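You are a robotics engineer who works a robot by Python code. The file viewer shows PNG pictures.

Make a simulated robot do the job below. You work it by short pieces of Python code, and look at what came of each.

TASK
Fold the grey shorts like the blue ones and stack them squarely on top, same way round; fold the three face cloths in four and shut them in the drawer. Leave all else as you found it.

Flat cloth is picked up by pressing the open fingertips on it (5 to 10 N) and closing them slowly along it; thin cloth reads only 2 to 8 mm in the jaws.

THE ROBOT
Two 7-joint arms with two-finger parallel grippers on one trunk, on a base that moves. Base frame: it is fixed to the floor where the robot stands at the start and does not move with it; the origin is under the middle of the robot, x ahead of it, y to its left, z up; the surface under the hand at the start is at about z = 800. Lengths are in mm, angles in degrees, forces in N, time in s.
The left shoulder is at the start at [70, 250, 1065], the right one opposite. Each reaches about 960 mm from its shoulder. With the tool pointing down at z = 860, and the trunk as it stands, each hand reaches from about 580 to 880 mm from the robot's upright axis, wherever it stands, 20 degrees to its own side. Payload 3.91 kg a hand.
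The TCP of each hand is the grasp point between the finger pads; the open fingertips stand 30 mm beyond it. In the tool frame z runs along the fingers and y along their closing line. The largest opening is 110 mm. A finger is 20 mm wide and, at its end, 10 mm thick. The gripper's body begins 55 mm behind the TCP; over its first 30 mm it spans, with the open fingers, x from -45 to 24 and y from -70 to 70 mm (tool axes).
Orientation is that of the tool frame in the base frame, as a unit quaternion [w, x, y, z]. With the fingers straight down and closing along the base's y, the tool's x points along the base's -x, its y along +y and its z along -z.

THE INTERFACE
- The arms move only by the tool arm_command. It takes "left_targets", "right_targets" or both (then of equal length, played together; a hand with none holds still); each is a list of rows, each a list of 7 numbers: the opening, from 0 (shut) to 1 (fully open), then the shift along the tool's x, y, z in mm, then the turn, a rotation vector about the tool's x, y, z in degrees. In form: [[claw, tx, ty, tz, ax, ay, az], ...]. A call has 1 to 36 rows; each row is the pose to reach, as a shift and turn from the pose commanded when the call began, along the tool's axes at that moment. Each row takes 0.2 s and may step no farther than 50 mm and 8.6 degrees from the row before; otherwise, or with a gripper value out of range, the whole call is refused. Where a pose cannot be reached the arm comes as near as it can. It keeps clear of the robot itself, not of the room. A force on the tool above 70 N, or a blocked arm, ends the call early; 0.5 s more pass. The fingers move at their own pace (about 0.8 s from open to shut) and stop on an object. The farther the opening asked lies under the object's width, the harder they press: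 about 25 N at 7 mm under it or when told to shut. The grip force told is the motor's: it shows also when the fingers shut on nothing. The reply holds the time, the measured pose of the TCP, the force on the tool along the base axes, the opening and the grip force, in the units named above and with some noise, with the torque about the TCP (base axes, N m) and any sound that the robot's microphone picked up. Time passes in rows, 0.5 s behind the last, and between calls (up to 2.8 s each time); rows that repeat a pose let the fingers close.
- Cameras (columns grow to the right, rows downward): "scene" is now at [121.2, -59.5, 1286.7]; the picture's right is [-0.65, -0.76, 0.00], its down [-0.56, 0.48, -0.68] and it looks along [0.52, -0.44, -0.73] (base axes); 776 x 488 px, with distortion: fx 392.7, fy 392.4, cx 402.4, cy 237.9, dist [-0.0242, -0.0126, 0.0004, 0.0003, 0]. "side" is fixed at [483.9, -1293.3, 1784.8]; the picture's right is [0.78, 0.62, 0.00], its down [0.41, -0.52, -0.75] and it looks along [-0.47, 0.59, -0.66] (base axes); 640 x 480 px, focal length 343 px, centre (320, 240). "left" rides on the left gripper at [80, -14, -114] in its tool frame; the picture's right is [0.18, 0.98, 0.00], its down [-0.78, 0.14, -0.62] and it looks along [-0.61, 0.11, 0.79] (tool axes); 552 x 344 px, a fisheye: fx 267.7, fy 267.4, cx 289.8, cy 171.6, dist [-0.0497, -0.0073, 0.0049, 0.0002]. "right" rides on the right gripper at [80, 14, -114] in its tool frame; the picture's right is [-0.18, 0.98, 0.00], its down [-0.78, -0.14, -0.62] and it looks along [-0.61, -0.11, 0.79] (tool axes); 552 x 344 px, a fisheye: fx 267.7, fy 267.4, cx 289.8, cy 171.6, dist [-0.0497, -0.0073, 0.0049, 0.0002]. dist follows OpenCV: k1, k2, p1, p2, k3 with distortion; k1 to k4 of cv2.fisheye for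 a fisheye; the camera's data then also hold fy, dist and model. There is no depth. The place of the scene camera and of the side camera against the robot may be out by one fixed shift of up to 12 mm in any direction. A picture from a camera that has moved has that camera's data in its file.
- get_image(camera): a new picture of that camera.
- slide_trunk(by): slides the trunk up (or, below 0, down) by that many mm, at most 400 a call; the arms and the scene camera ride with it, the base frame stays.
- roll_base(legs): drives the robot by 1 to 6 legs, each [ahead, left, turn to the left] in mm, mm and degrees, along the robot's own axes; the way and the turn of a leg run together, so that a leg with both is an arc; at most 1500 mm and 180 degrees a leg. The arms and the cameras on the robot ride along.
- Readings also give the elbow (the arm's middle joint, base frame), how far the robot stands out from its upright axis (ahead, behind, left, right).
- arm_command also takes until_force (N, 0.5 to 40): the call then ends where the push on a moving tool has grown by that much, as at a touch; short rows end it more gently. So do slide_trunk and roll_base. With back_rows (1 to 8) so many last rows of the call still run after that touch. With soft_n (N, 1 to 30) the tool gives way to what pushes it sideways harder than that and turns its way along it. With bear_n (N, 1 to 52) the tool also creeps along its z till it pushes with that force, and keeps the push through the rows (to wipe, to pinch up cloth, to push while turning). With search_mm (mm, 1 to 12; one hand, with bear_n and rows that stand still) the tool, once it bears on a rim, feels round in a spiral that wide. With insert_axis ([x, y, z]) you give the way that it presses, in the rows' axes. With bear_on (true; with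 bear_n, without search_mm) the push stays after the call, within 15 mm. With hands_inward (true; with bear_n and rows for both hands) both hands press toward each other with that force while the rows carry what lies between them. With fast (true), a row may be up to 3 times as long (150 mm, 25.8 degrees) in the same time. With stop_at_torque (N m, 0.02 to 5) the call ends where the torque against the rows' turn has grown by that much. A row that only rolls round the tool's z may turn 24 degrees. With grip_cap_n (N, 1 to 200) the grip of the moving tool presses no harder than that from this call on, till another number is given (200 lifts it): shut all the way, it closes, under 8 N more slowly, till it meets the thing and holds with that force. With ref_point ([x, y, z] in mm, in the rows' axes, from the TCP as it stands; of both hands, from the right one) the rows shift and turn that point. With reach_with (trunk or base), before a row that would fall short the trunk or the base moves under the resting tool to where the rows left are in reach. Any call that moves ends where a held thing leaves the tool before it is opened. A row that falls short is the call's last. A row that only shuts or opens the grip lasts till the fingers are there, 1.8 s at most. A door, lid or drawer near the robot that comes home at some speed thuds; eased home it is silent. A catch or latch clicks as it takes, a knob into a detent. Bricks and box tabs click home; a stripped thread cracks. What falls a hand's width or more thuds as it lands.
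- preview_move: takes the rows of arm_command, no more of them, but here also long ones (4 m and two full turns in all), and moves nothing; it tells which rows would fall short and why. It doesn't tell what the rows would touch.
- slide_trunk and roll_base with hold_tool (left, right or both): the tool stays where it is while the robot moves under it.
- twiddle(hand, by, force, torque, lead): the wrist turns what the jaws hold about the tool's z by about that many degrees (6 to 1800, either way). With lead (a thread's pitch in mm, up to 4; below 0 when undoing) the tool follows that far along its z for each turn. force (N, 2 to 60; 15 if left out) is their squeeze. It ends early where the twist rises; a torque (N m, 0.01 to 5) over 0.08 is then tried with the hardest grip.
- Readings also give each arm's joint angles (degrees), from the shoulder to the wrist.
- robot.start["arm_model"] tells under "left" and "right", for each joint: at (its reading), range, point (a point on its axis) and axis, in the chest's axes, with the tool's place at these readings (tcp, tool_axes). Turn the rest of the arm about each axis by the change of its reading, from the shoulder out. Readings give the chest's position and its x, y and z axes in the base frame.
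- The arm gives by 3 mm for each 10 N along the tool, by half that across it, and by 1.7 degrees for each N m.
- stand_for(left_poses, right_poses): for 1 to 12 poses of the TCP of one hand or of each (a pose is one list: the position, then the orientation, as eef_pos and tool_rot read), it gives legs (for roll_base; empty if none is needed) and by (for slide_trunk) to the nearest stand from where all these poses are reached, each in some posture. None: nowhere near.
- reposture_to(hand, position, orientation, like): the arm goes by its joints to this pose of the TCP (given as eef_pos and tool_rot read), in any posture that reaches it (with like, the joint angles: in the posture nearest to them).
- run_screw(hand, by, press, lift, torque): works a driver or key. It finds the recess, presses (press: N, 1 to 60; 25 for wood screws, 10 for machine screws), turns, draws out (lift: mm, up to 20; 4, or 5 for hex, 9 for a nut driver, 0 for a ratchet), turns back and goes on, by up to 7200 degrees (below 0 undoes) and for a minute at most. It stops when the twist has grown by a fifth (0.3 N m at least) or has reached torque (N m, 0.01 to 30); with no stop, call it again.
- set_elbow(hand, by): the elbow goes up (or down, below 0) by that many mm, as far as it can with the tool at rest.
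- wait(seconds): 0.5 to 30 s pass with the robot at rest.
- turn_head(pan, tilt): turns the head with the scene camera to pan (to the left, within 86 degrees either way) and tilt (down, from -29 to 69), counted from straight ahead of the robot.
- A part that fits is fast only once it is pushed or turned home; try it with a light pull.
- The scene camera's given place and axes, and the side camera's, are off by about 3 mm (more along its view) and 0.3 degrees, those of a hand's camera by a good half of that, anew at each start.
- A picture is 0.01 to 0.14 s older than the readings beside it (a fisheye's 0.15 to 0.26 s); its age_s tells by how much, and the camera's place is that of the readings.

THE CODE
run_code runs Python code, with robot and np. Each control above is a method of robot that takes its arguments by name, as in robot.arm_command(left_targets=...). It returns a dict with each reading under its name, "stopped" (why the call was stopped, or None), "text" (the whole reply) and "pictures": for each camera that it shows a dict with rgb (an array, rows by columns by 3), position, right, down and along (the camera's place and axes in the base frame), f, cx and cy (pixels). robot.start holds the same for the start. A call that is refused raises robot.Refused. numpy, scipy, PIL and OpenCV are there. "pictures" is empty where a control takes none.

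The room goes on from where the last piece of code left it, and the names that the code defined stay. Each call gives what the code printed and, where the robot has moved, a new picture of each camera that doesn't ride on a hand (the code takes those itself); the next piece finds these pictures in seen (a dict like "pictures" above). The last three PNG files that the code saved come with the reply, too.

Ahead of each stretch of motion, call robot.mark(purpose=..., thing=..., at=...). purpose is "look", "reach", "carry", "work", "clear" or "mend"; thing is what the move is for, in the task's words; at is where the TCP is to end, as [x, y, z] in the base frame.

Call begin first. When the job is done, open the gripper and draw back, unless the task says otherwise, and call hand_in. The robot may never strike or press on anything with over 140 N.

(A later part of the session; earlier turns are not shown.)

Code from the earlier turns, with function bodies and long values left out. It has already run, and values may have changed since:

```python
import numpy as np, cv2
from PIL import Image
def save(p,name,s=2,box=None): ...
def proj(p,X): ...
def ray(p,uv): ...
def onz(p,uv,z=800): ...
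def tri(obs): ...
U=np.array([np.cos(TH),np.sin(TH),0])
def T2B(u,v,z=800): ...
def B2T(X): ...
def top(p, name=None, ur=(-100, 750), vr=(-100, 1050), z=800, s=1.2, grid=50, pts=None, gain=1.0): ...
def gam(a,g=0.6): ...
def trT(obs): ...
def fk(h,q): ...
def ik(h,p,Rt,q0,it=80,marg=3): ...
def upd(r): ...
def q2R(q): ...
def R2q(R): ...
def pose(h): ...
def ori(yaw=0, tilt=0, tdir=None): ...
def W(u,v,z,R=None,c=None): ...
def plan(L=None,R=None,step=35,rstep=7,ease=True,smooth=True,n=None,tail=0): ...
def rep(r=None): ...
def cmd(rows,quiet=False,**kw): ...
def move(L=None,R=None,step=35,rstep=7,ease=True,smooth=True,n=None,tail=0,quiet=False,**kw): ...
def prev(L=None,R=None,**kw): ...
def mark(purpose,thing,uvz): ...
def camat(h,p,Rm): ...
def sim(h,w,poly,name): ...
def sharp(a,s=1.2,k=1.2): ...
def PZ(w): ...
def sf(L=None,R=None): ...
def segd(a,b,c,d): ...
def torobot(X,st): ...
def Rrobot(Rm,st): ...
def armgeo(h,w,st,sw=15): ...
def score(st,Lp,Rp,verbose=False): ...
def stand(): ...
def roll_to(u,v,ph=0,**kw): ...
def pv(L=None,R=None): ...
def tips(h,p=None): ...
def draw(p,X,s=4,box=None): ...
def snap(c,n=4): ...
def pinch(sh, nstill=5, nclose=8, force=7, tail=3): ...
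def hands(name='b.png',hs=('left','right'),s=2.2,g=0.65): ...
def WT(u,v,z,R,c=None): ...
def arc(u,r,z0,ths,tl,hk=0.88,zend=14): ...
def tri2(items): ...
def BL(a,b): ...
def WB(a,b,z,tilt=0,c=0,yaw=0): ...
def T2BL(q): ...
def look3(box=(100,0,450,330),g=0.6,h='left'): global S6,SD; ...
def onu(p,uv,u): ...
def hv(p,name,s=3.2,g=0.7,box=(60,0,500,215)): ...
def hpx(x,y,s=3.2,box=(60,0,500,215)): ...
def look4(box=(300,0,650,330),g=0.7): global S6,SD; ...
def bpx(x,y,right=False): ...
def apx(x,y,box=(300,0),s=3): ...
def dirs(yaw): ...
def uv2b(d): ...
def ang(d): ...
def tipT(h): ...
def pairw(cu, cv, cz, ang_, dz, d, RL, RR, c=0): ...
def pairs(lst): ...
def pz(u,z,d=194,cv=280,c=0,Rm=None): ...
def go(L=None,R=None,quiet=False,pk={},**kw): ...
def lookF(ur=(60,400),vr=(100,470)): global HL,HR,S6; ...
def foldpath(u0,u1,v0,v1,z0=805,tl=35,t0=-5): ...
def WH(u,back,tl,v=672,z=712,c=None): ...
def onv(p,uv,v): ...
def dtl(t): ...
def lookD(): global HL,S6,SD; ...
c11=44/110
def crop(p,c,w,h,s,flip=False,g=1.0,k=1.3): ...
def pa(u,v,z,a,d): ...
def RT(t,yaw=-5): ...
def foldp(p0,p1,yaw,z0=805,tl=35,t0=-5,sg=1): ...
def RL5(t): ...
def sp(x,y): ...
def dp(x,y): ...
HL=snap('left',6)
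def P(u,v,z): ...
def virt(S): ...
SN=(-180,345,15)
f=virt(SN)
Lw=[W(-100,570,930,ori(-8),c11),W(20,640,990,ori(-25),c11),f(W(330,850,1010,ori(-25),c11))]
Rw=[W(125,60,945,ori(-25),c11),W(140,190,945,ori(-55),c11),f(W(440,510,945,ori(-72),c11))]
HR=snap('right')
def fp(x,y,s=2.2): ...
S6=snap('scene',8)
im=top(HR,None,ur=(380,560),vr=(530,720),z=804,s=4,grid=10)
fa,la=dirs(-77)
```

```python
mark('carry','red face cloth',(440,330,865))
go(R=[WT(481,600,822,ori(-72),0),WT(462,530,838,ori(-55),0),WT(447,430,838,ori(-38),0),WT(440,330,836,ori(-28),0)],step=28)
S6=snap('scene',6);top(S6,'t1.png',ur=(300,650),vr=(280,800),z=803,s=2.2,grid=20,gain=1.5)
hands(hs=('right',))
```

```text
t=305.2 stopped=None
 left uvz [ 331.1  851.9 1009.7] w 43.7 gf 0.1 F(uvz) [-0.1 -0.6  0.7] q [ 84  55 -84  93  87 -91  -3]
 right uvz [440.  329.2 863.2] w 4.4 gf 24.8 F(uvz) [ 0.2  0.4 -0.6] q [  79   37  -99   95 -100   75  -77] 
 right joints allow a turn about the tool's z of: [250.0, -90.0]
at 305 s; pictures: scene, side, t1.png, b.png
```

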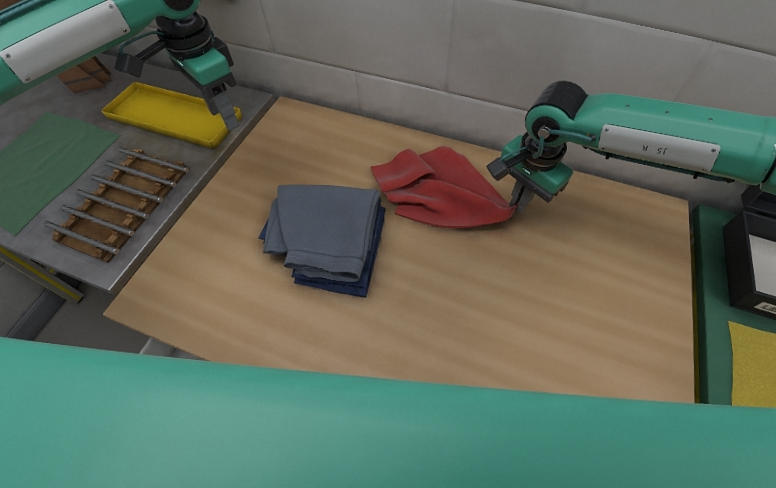

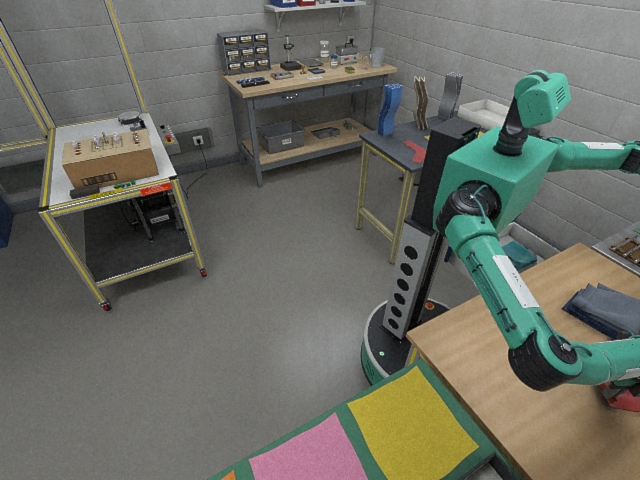

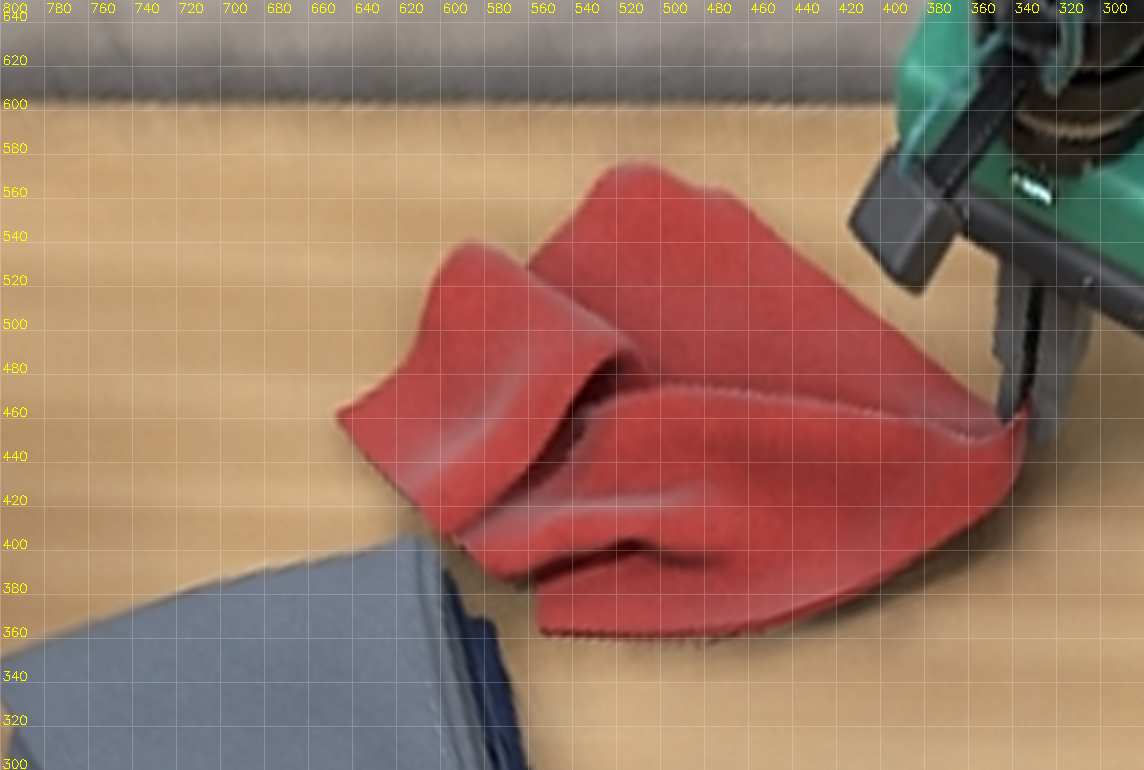

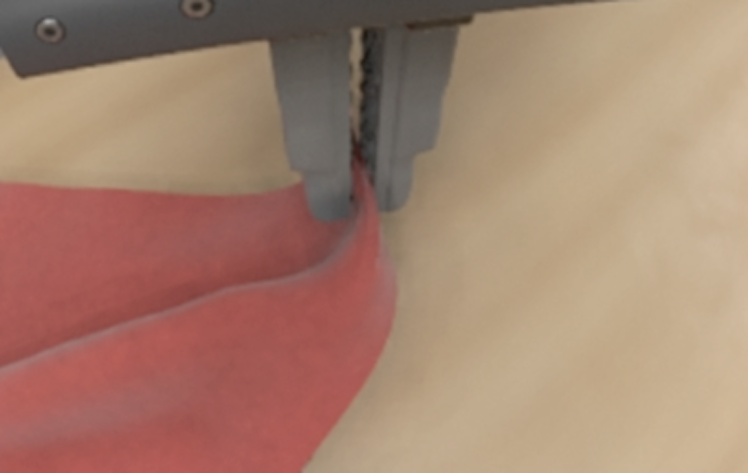

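```python
mark('reach','red face cloth',(380,425,885))
Rw=[WT(446,280,834,ori(-32),0),WT(452,235,832,ori(-36),0),WT(455,205,832,ori(-40),0)]
Lw=[W(345,700,1000,ori(-45),c11),W(365,530,960,ori(-72),c11),W(378,432,890,ori(-85),c11)]
go(L=Lw,R=Rw,step=42)
S6=snap('scene',6);top(S6,'t1.png',ur=(300,650),vr=(150,670),z=803,s=2.2,grid=20,gain=1.5)
hands(hs=('left',));hv(HL,'a.png',g=0.7)
im=top(HL,None,ur=(320,500),vr=(320,540),z=804,s=4,grid=10);Image.fromarray(gam(im,0.8)).save('b.png')
```

```text
t=308.8 stopped=None
 left uvz [377.3 432.5 890.7] w 43.7 gf 0.1 F(uvz) [ 0.6 -0.3  0. ] q [ 77  10 -93  86  77 -84 -22]
 right uvz [454.9 205.6 862. ] w 4.4 gf 25.6 F(uvz) [ 0.3  0.2 -0.6] q [  79   52 -100   99 -100   73  -75] 
 left joints allow a turn about the tool's z of: [150.0, -210.0] | right joints allow a turn about the tool's z of: [250.0, -90.0]
at 309 s; pictures: scene, side, t1.png, a.png, b.png
```

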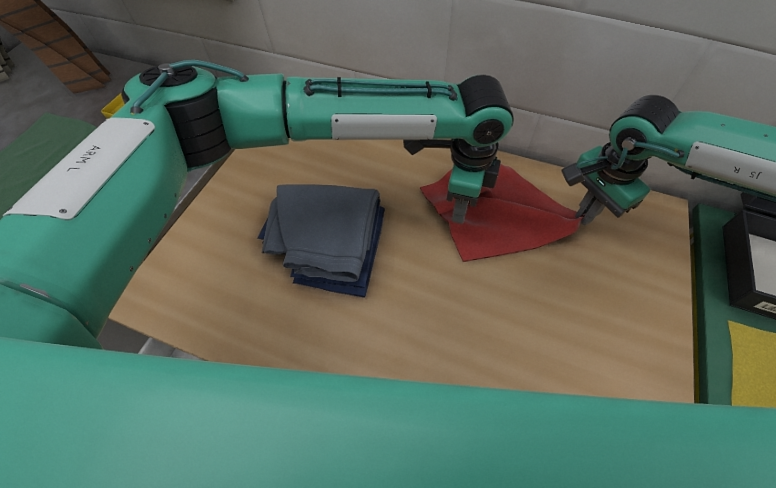

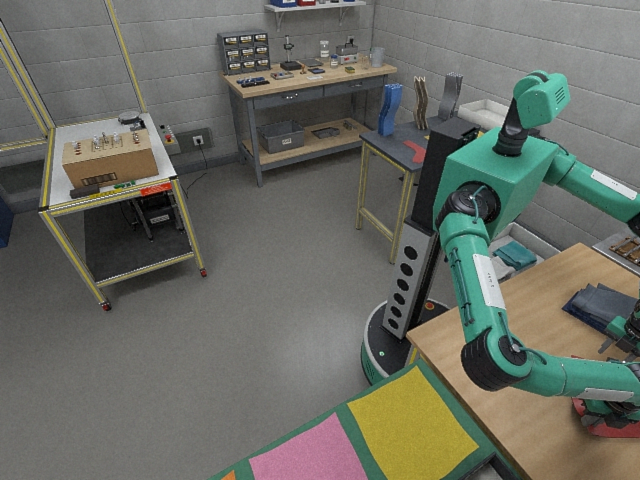

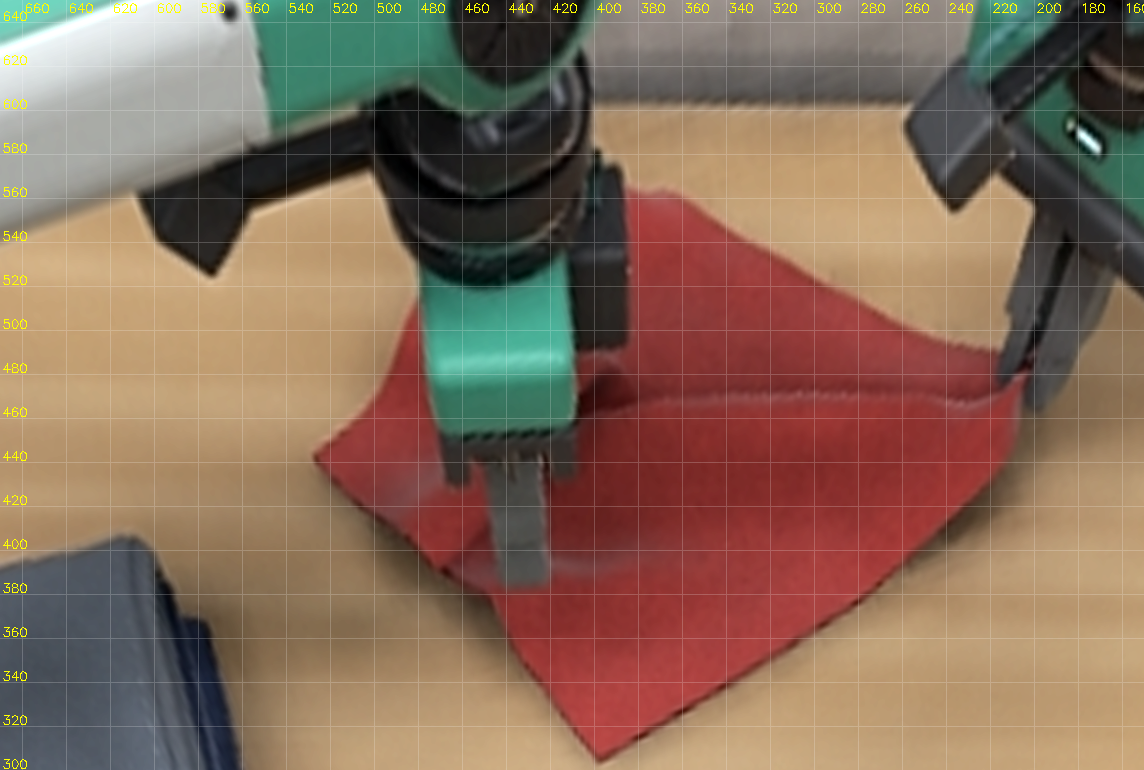

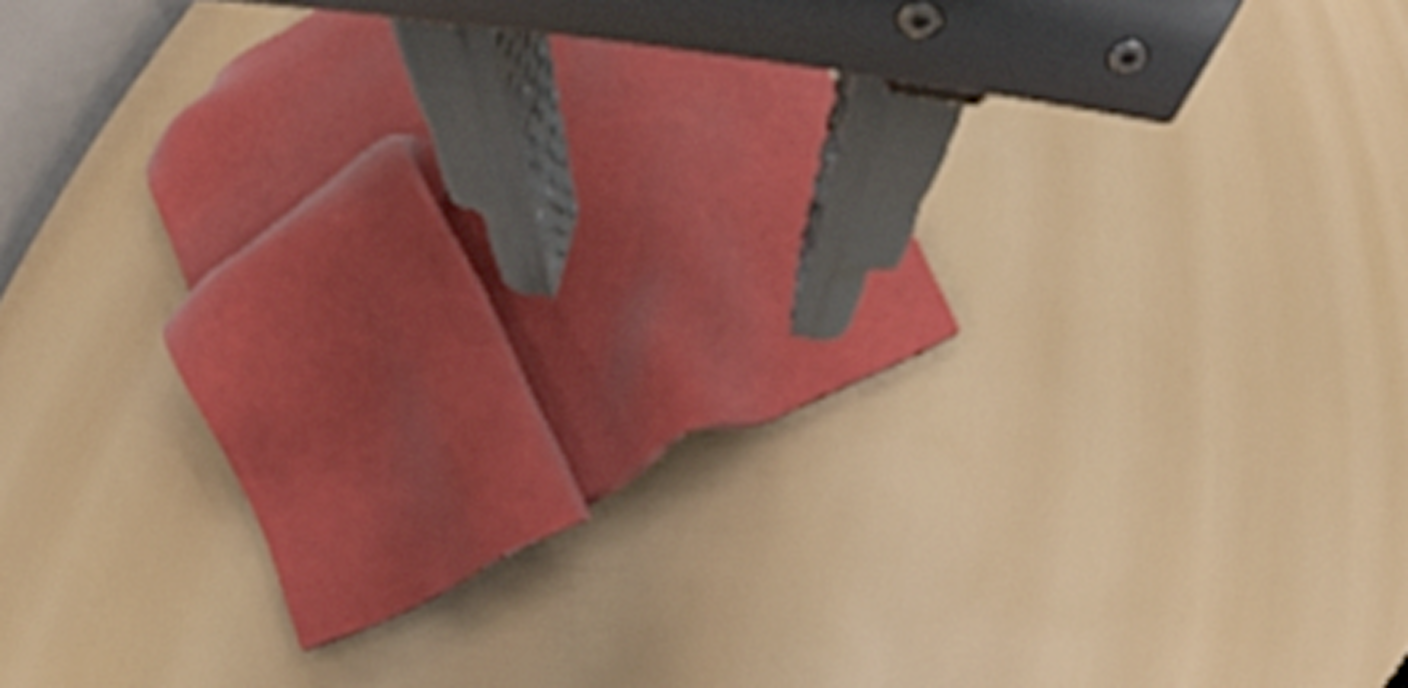

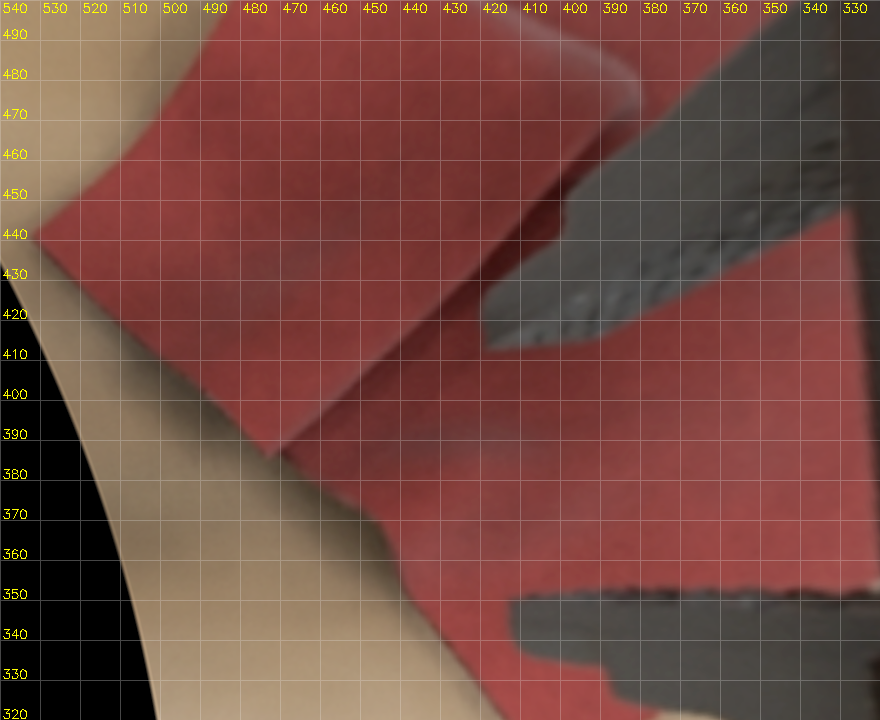

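```python
q=[B2T(onz(HL,np.array([hpx(*p)]),804))[0] for p in [(958,330),(912,238),(775,418)]]
print(np.round(q,1))
fL,lL=dirs(-85);D=q[0][:2]+2.5*lL;print('D',D)
e1=q[1][:2]-q[0][:2];e2=q[2][:2]-q[0][:2];print(np.degrees(np.arctan2(e1[1],e1[0])),np.degrees(np.arctan2(e2[1],e2[0])))
```

```text
[[305.8 401.6 804. ]
 [322.2 375.6 804. ]
 [349.2 436.5 804. ]]
D [308.30831775 401.78017804]
-57.782759454954494 38.844972414376706
at 309 s; pictures: none, as the robot has not moved
```

```python
fa,la=dirs(-56);c=D+19*fa+21*la
mark('reach','red face cloth',(352,408,833))
go(L=[WT(c[0]+8,c[1]+6,832,RT(2,-62),46/110),WT(c[0],c[1],809,RT(3,-56),46/110)],step=22)
r=pinch({'left':uv2b(la*19)},nstill=4,nclose=8,force=7,tail=4)
print(tipT('left'))
hands(hs=('left','right'))
```

```text
t=310.6 stopped=None
 left uvz [335.4 397.1 838.6] w 45.8 gf 0.1 F(uvz) [ 0.3 -0.3  0.4] q [ 71   7 -96  90  68 -83  14]
 right uvz [455.  205.4 861.9] w 4.4 gf 24.8 F(uvz) [ 0.3  0.3 -0.6] q [  79   52 -100   99 -100   73  -75] 
 left joints allow a turn about the tool's z of: [190.0, -190.0]
t=314.0 stopped=None
 left uvz [351.5 407.1 833.3] w 6.3 gf 7.4 F(uvz) [-0.6 -1.8  7.2] q [ 70   7 -95  87  68 -82  11]
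 right uvz [454.8 205.4 862.1] w 4.4 gf 24.7 F(uvz) [ 0.3  0.5 -0.5] q [  79   52 -100   99 -100   73  -76] 
 left joints allow a turn about the tool's z of: [180.0, -190.0]
[352.77561143 407.87475713 803.33478177]
at 314 s; pictures: scene, side, b.png
```

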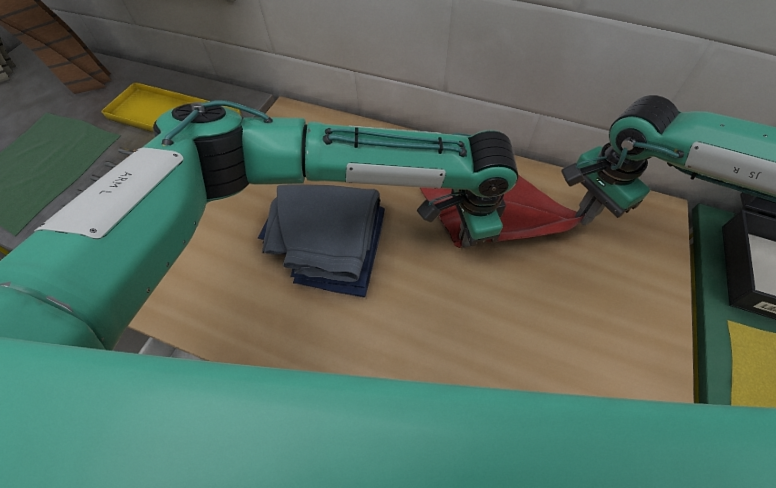

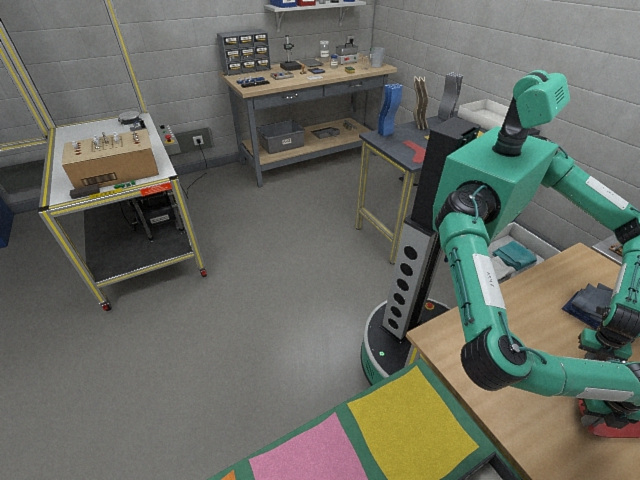

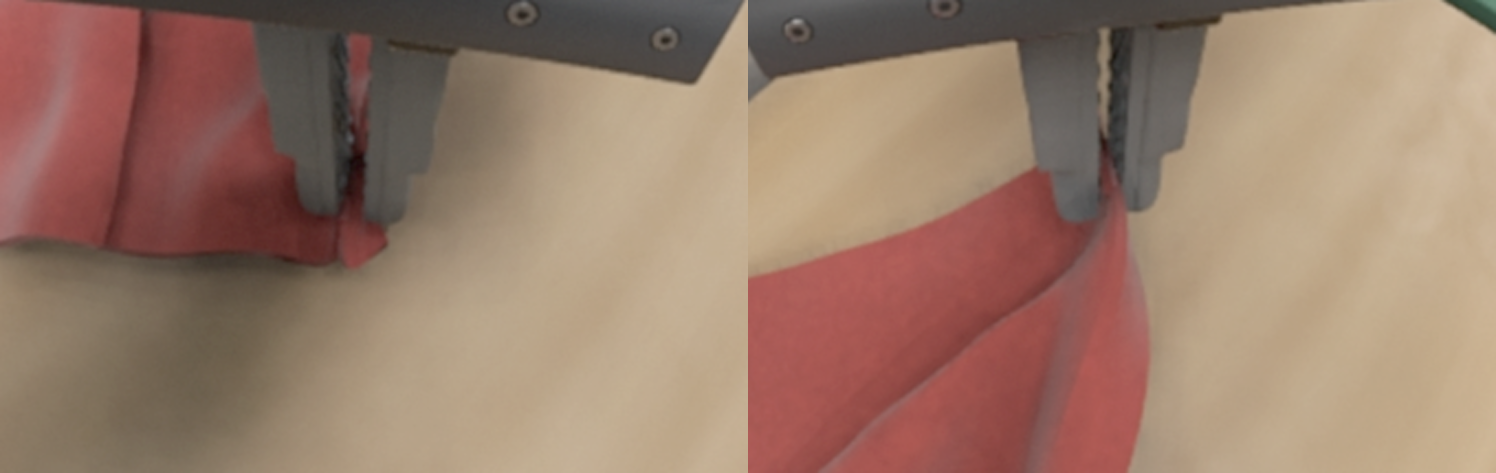

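```python
def pP(u,v,z,ang=0,d=230,tl=0,c=0,yl=None,yr=None):
    # both hands close across the held edge; tl>0: fingers lean toward -u (hand leads toward +u)
    f_,l_=dirs(ang);a=np.array([u,v])+l_*d/2;b=np.array([u,v])-l_*d/2
    yl=ang-90 if yl is None else yl;yr=ang-90 if yr is None else yr
    return WT(a[0],a[1],z,ori(yl,tl,ang+180),c),WT(b[0],b[1],z-4,ori(yr,tl,ang+180),c)
def PP(*ws): return [w[0] for w in ws],[w[1] for w in ws]
Lw,Rw=PP(pP(404,308,845,26,226,yl=-60,yr=-50),pP(398,305,940,18,226,yl=-70,yr=-68),pP(350,297,1045,8,228,yl=-82,yr=-82),pP(295,290,1100,0,230))
f=virt((-476,327,0));a,b=pP(295,290,1100,0,230);a2,b2=pP(305,290,1030,0,230)
pv(L=[f(a),f(a2)],R=[f(b),f(b2)])
mark('carry','red face cloth',(295,405,1130))
go(L=Lw,R=Rw,step=28)
S6=snap('scene');save(gam(S6['rgb'],0.7),'a.png',1.8);hands()
```

```text
every row is in reach
t=317.5 stopped=None
 left uvz [ 294.4  404.5 1127.5] w 4.4 gf 24.5 F(uvz) [ 0.6 -0.9  0. ] q [ 95  10 -81 102  97 -99 -12]
 right uvz [ 293.2  175.4 1125.1] w 4.4 gf 25.2 F(uvz) [ 0.7  1.2 -1. ] q [103  67 -86 132 -76  98  -8] 
 left joints allow a turn about the tool's z of: [160.0, -220.0] | right joints allow a turn about the tool's z of: [180.0, -160.0]
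at 320 s; pictures: scene, side, a.png, b.png
```

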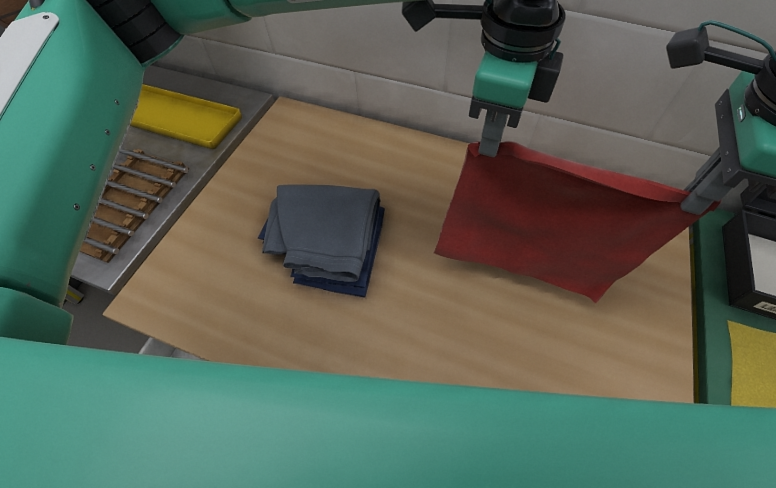

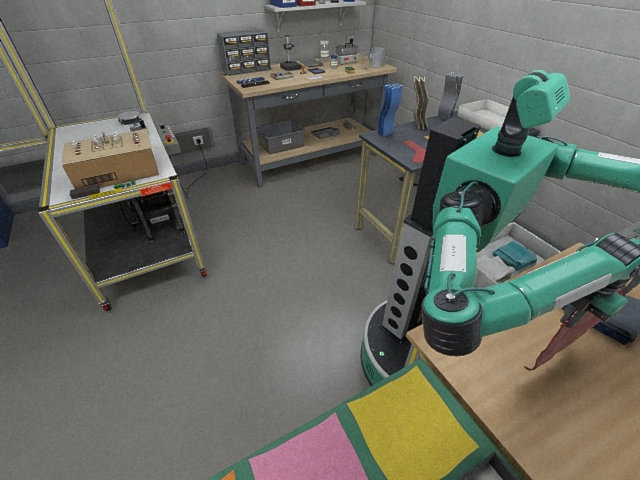

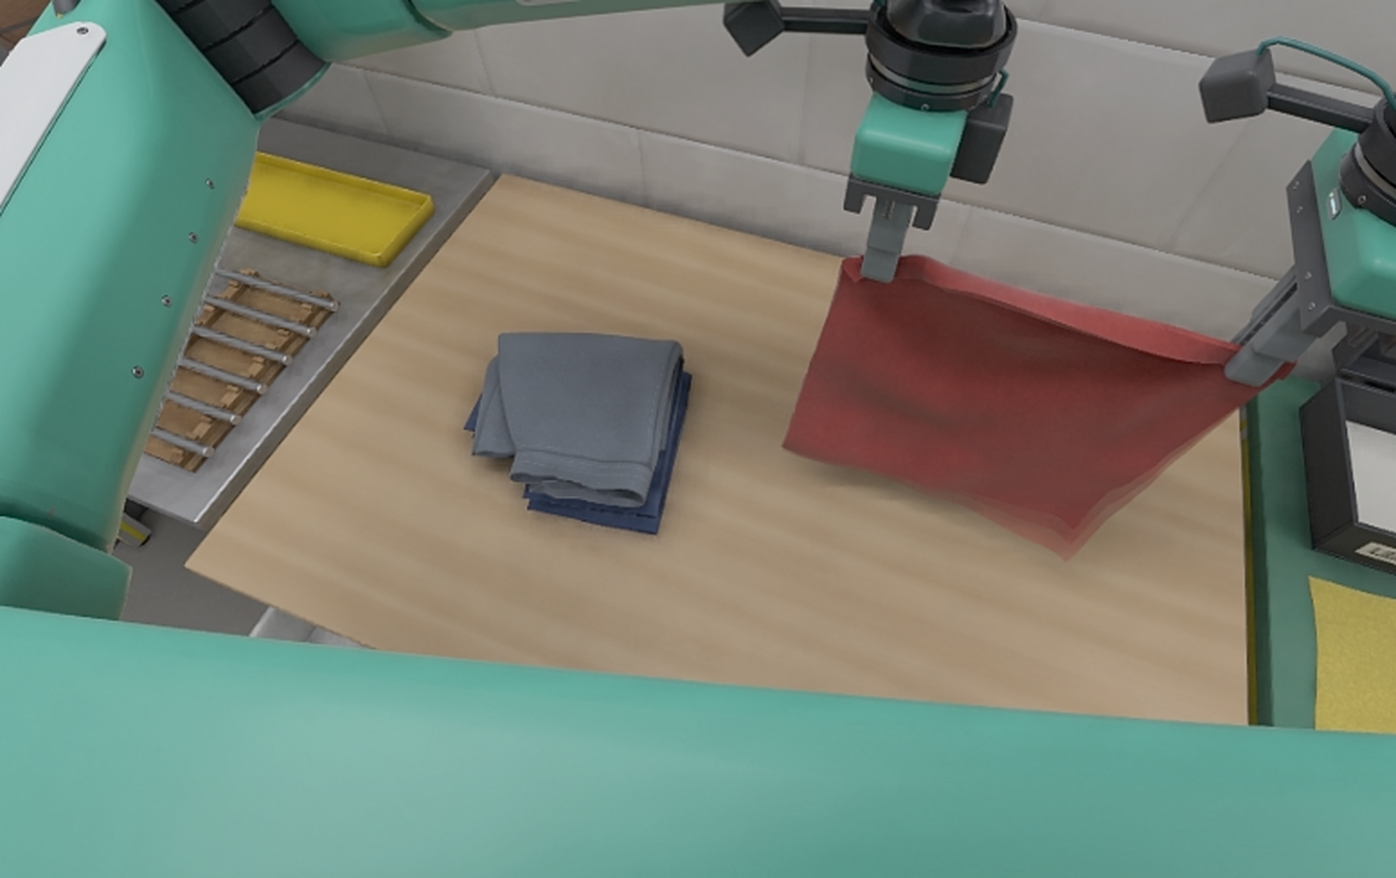

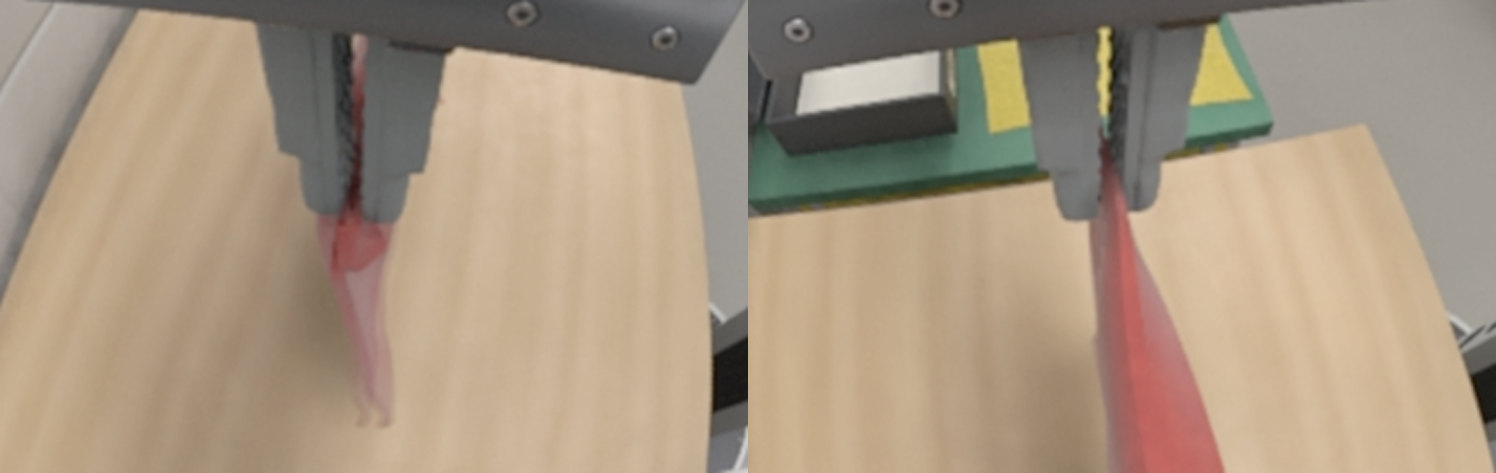

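```python
mark('carry','red face cloth',(295,405,1130))
roll_to(-476,327,0,hold_tool='both')
S6=snap('scene',2);save(gam(S6['rgb'],0.7),'a.png',3,(330,0,650,260))
SD=snap('side',2);save(gam(SD['rgb'],0.7),'c.png',6,(490,250,640,410));hands()
```

```text
t=326.8 stopped=None
 left uvz [ 296.1  406.6 1126.6] w 4.4 gf 24.8 F(uvz) [ 0.5 -0.6  0.3] q [ 96   9 -84  48  89 -99 -51]
 right uvz [ 296.2  177.6 1124.7] w 4.4 gf 25.1 F(uvz) [ 0.5  0.4 -0.8] q [ 98  17 -90  53 -86  96 -54] 
 
stand [-474.1  326.2    0.   154.9]
at 328 s; pictures: scene, side, a.png, c.png, b.png
```

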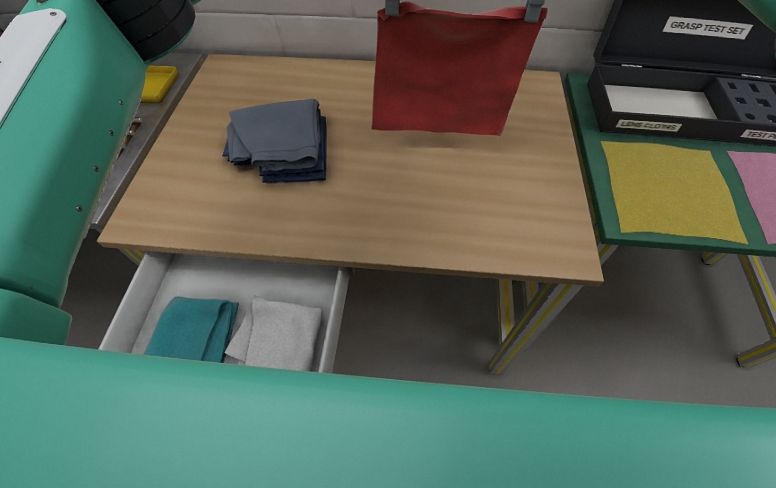

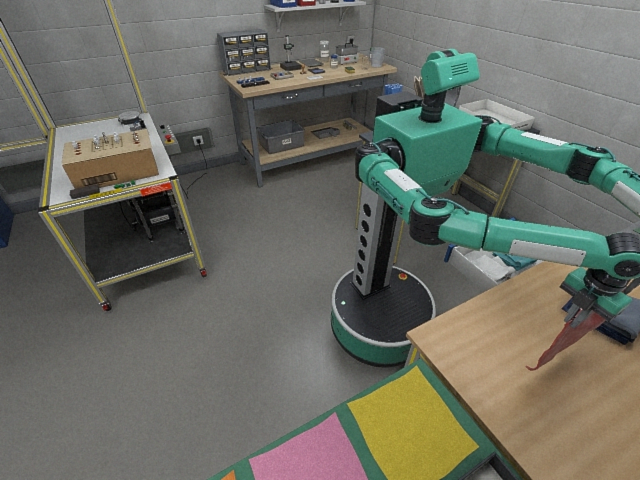

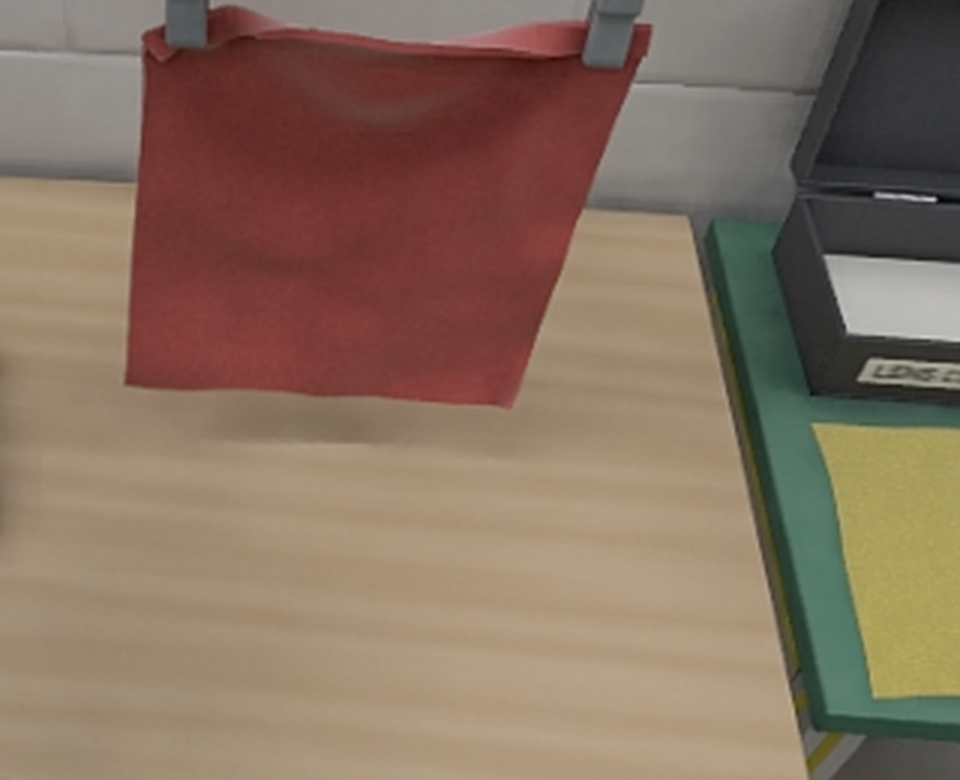

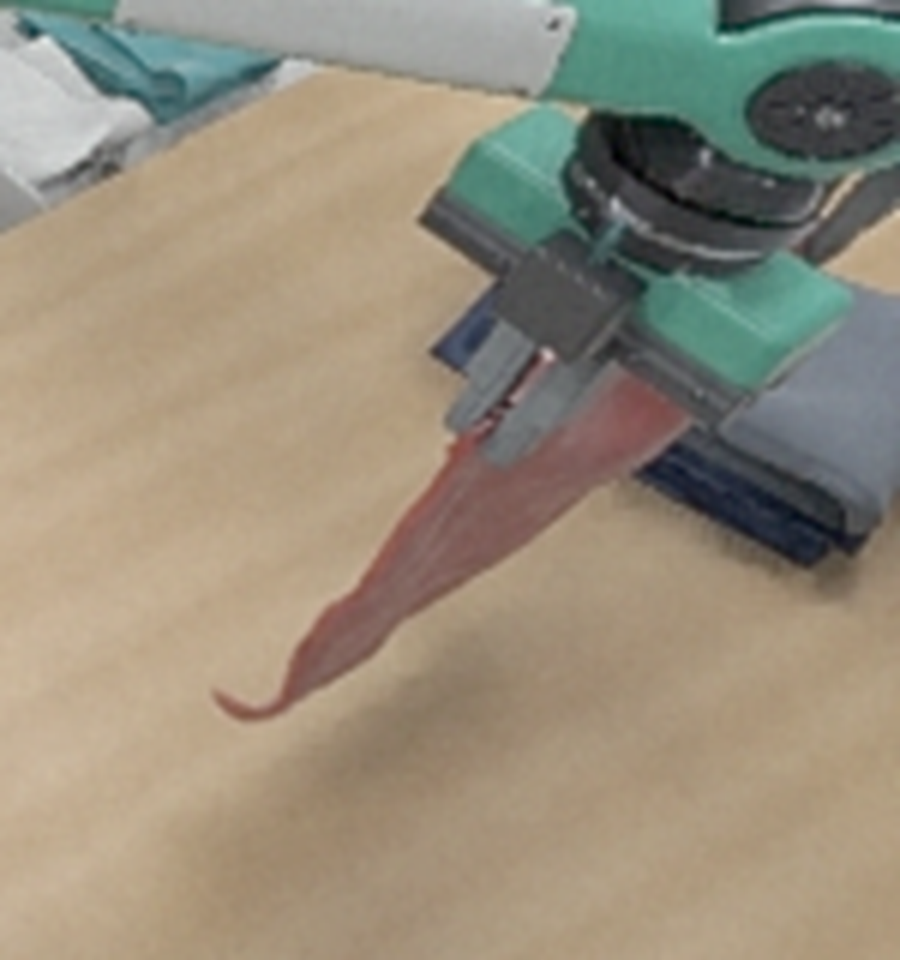

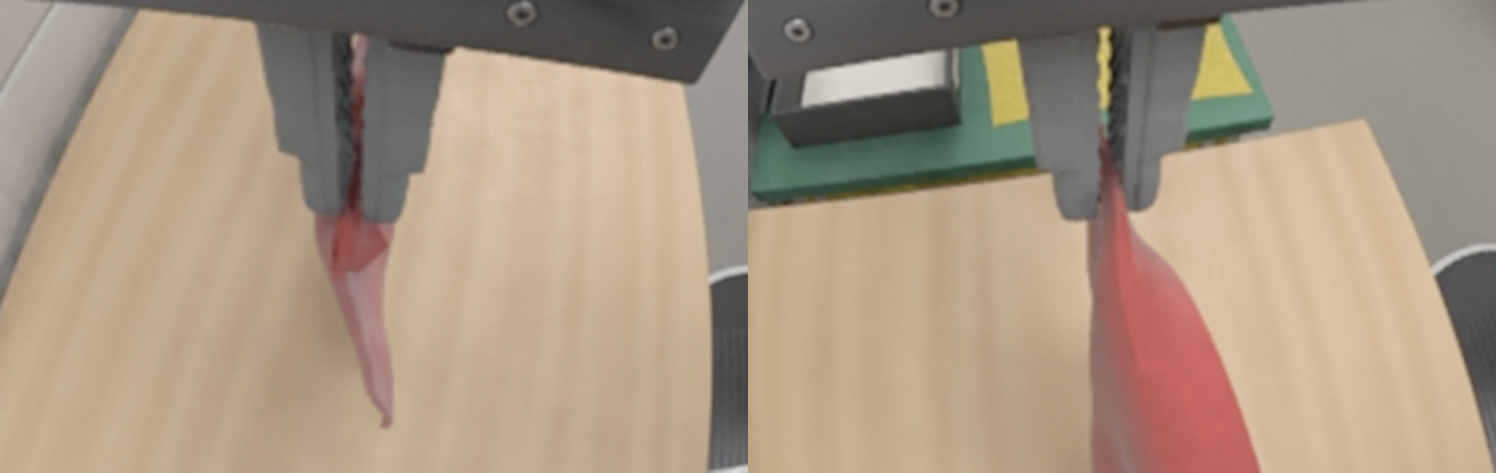

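```python
def ap(x,y): return (330+(x+.5)/3-.5,(y+.5)/3-.5)
for q in [(127,385),(512,408)]:
    d=ray(S6,np.array([ap(*q)]))[0];t=(288-B2T(S6['position'])[0])/(d@U);print(np.round(B2T(S6['position']+t*d),1))
mark('work','red face cloth',(255,405,925))
Lw,Rw=PP(pP(170,290,1085,0,231),pP(55,290,1058,0,231),pP(30,290,1036,0,231),pP(58,290,1005,0,231),pP(150,290,950,0,231),pP(255,290,895,0,231))
go(L=Lw,R=Rw,step=28)
S6=snap('scene');top(S6,'t1.png',ur=(0,340),vr=(100,470),z=802,s=2.6,grid=20,gain=1.4)
SD=snap('side',2);save(gam(SD['rgb'],0.7),'c.png',6,(450,250,620,410))
```

```text
[288.  450.2 850.6]
[288.  178.7 851.1]
t=333.1 stopped=None
 left uvz [254.4 403.8 924.7] w 4.4 gf 24.9 F(uvz) [ 0.6 -0.4  0.5] q [ 80  15 -88  61  81 -85 -43]
 right uvz [254.9 173.4 920.8] w 4.4 gf 25.0 F(uvz) [ 0.6  0.4 -0.8] q [ 83  23 -94  66 -94  81 -47] 
 left joints allow a turn about the tool's z of: [120.0, -220.0] | right joints allow a turn about the tool's z of: [220.0, -120.0]
at 333 s; pictures: scene, side, t1.png, c.png
```

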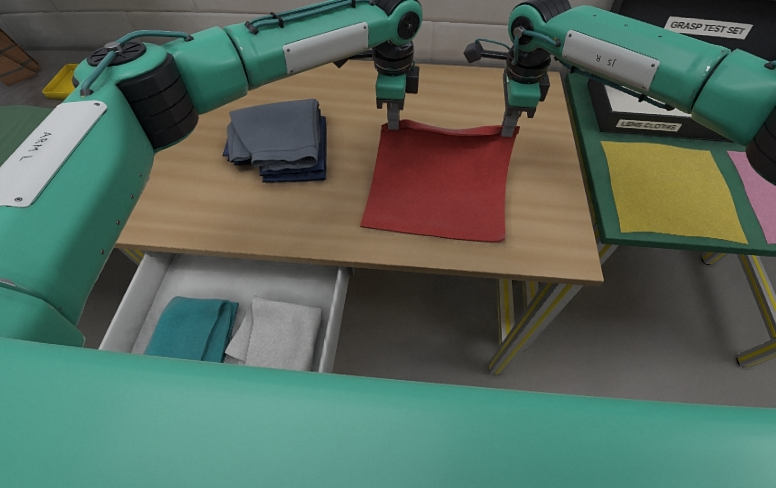

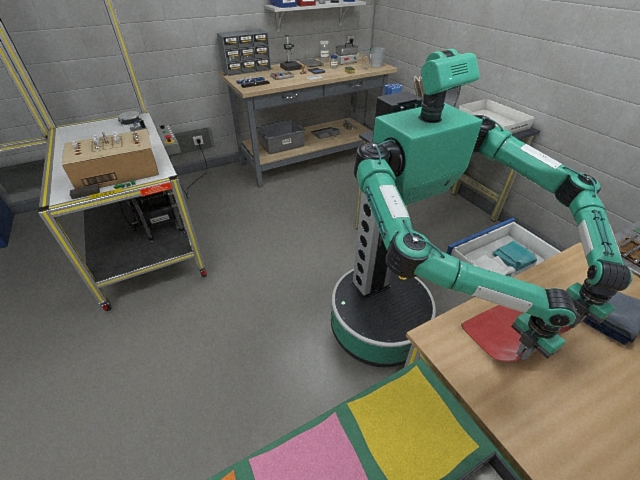

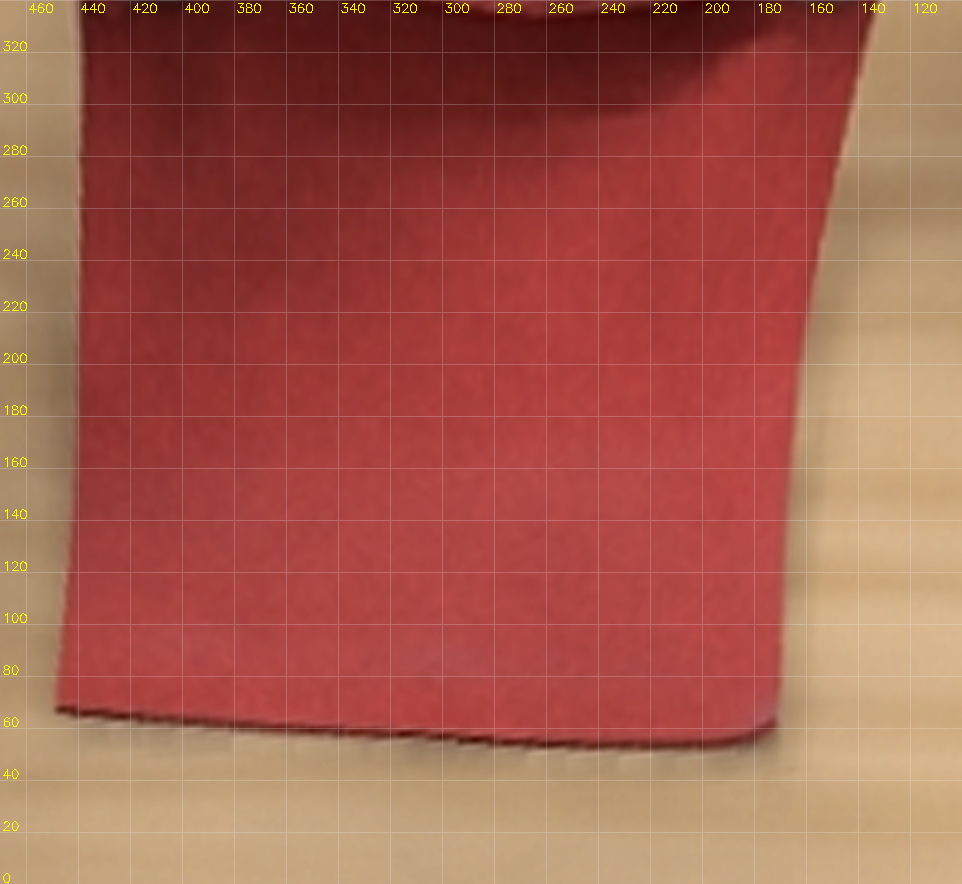

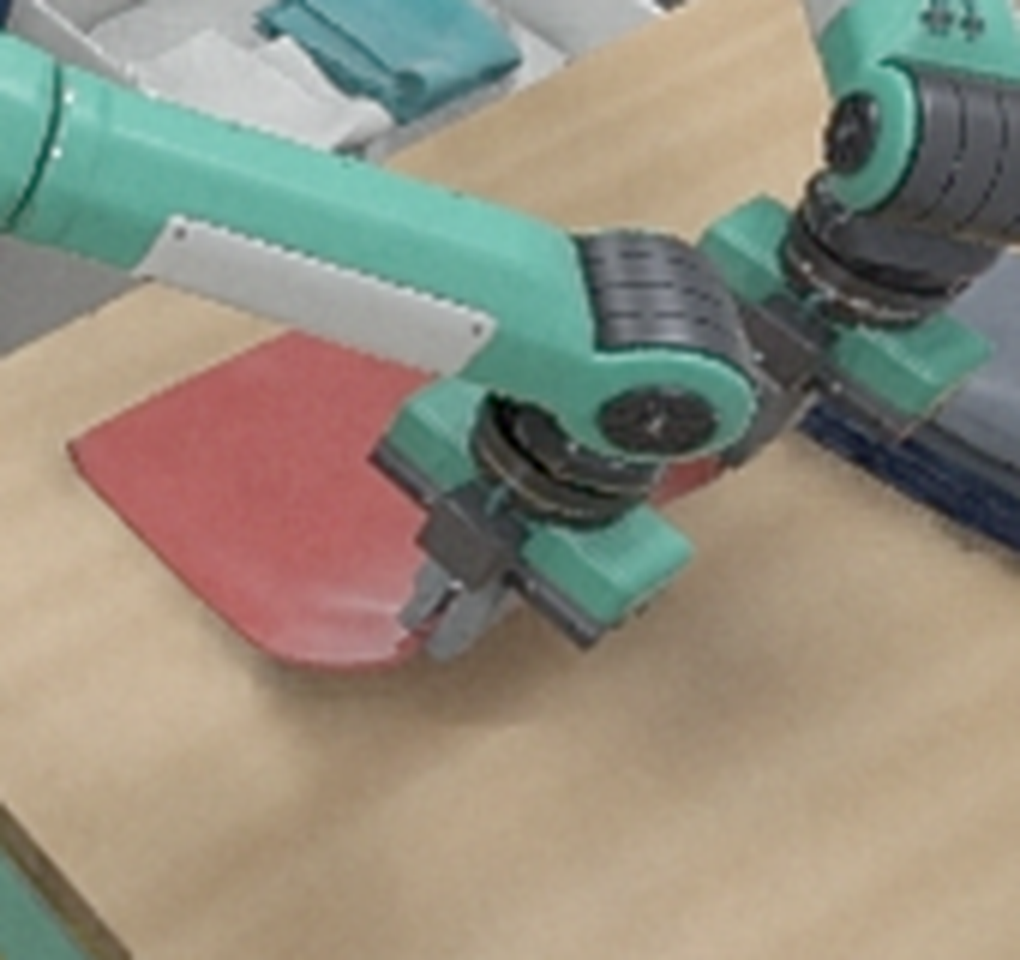

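```python
mark('work','red face cloth',(108,423,850))
Lw,Rw=PP(pP(215,298,894,-3,232,yl=-92,yr=-92),pP(160,303,882,-5,233,yl=-93,yr=-93),pP(120,305,855,-6,234,yl=-93,yr=-93),pP(98,306,826,-6,235,yl=-93,yr=-93))
go(L=Lw,R=Rw,step=22)
print(tipT('left'),tipT('right'))
S6=snap('scene');top(S6,'t1.png',ur=(20,260),vr=(120,490),z=804,s=3,grid=20,gain=1.4)
hands()
SD=snap('side',3);save(gam(SD['rgb'],0.7),'c.png',7,(440,260,580,380))
```

```text
t=335.7 stopped=None
 left uvz [109.4 423.3 856.5] w 4.4 gf 25.6 F(uvz) [ 0.6 -1.2  0.3] q [ 74  29 -93  93  75 -80 -27]
 right uvz [ 85.7 189.3 852. ] w 4.4 gf 25.2 F(uvz) [ 0.9  1.2 -0.9] q [  77   34 -100  100 -104   75  -19] 
 left joints allow a turn about the tool's z of: [140.0, -220.0] | right joints allow a turn about the tool's z of: [220.0, -150.0]
[109.34196858 423.05597115 826.50120047] [ 85.53995618 189.27339626 822.00030032]
at 336 s; pictures: scene, side, t1.png, b.png, c.png
```

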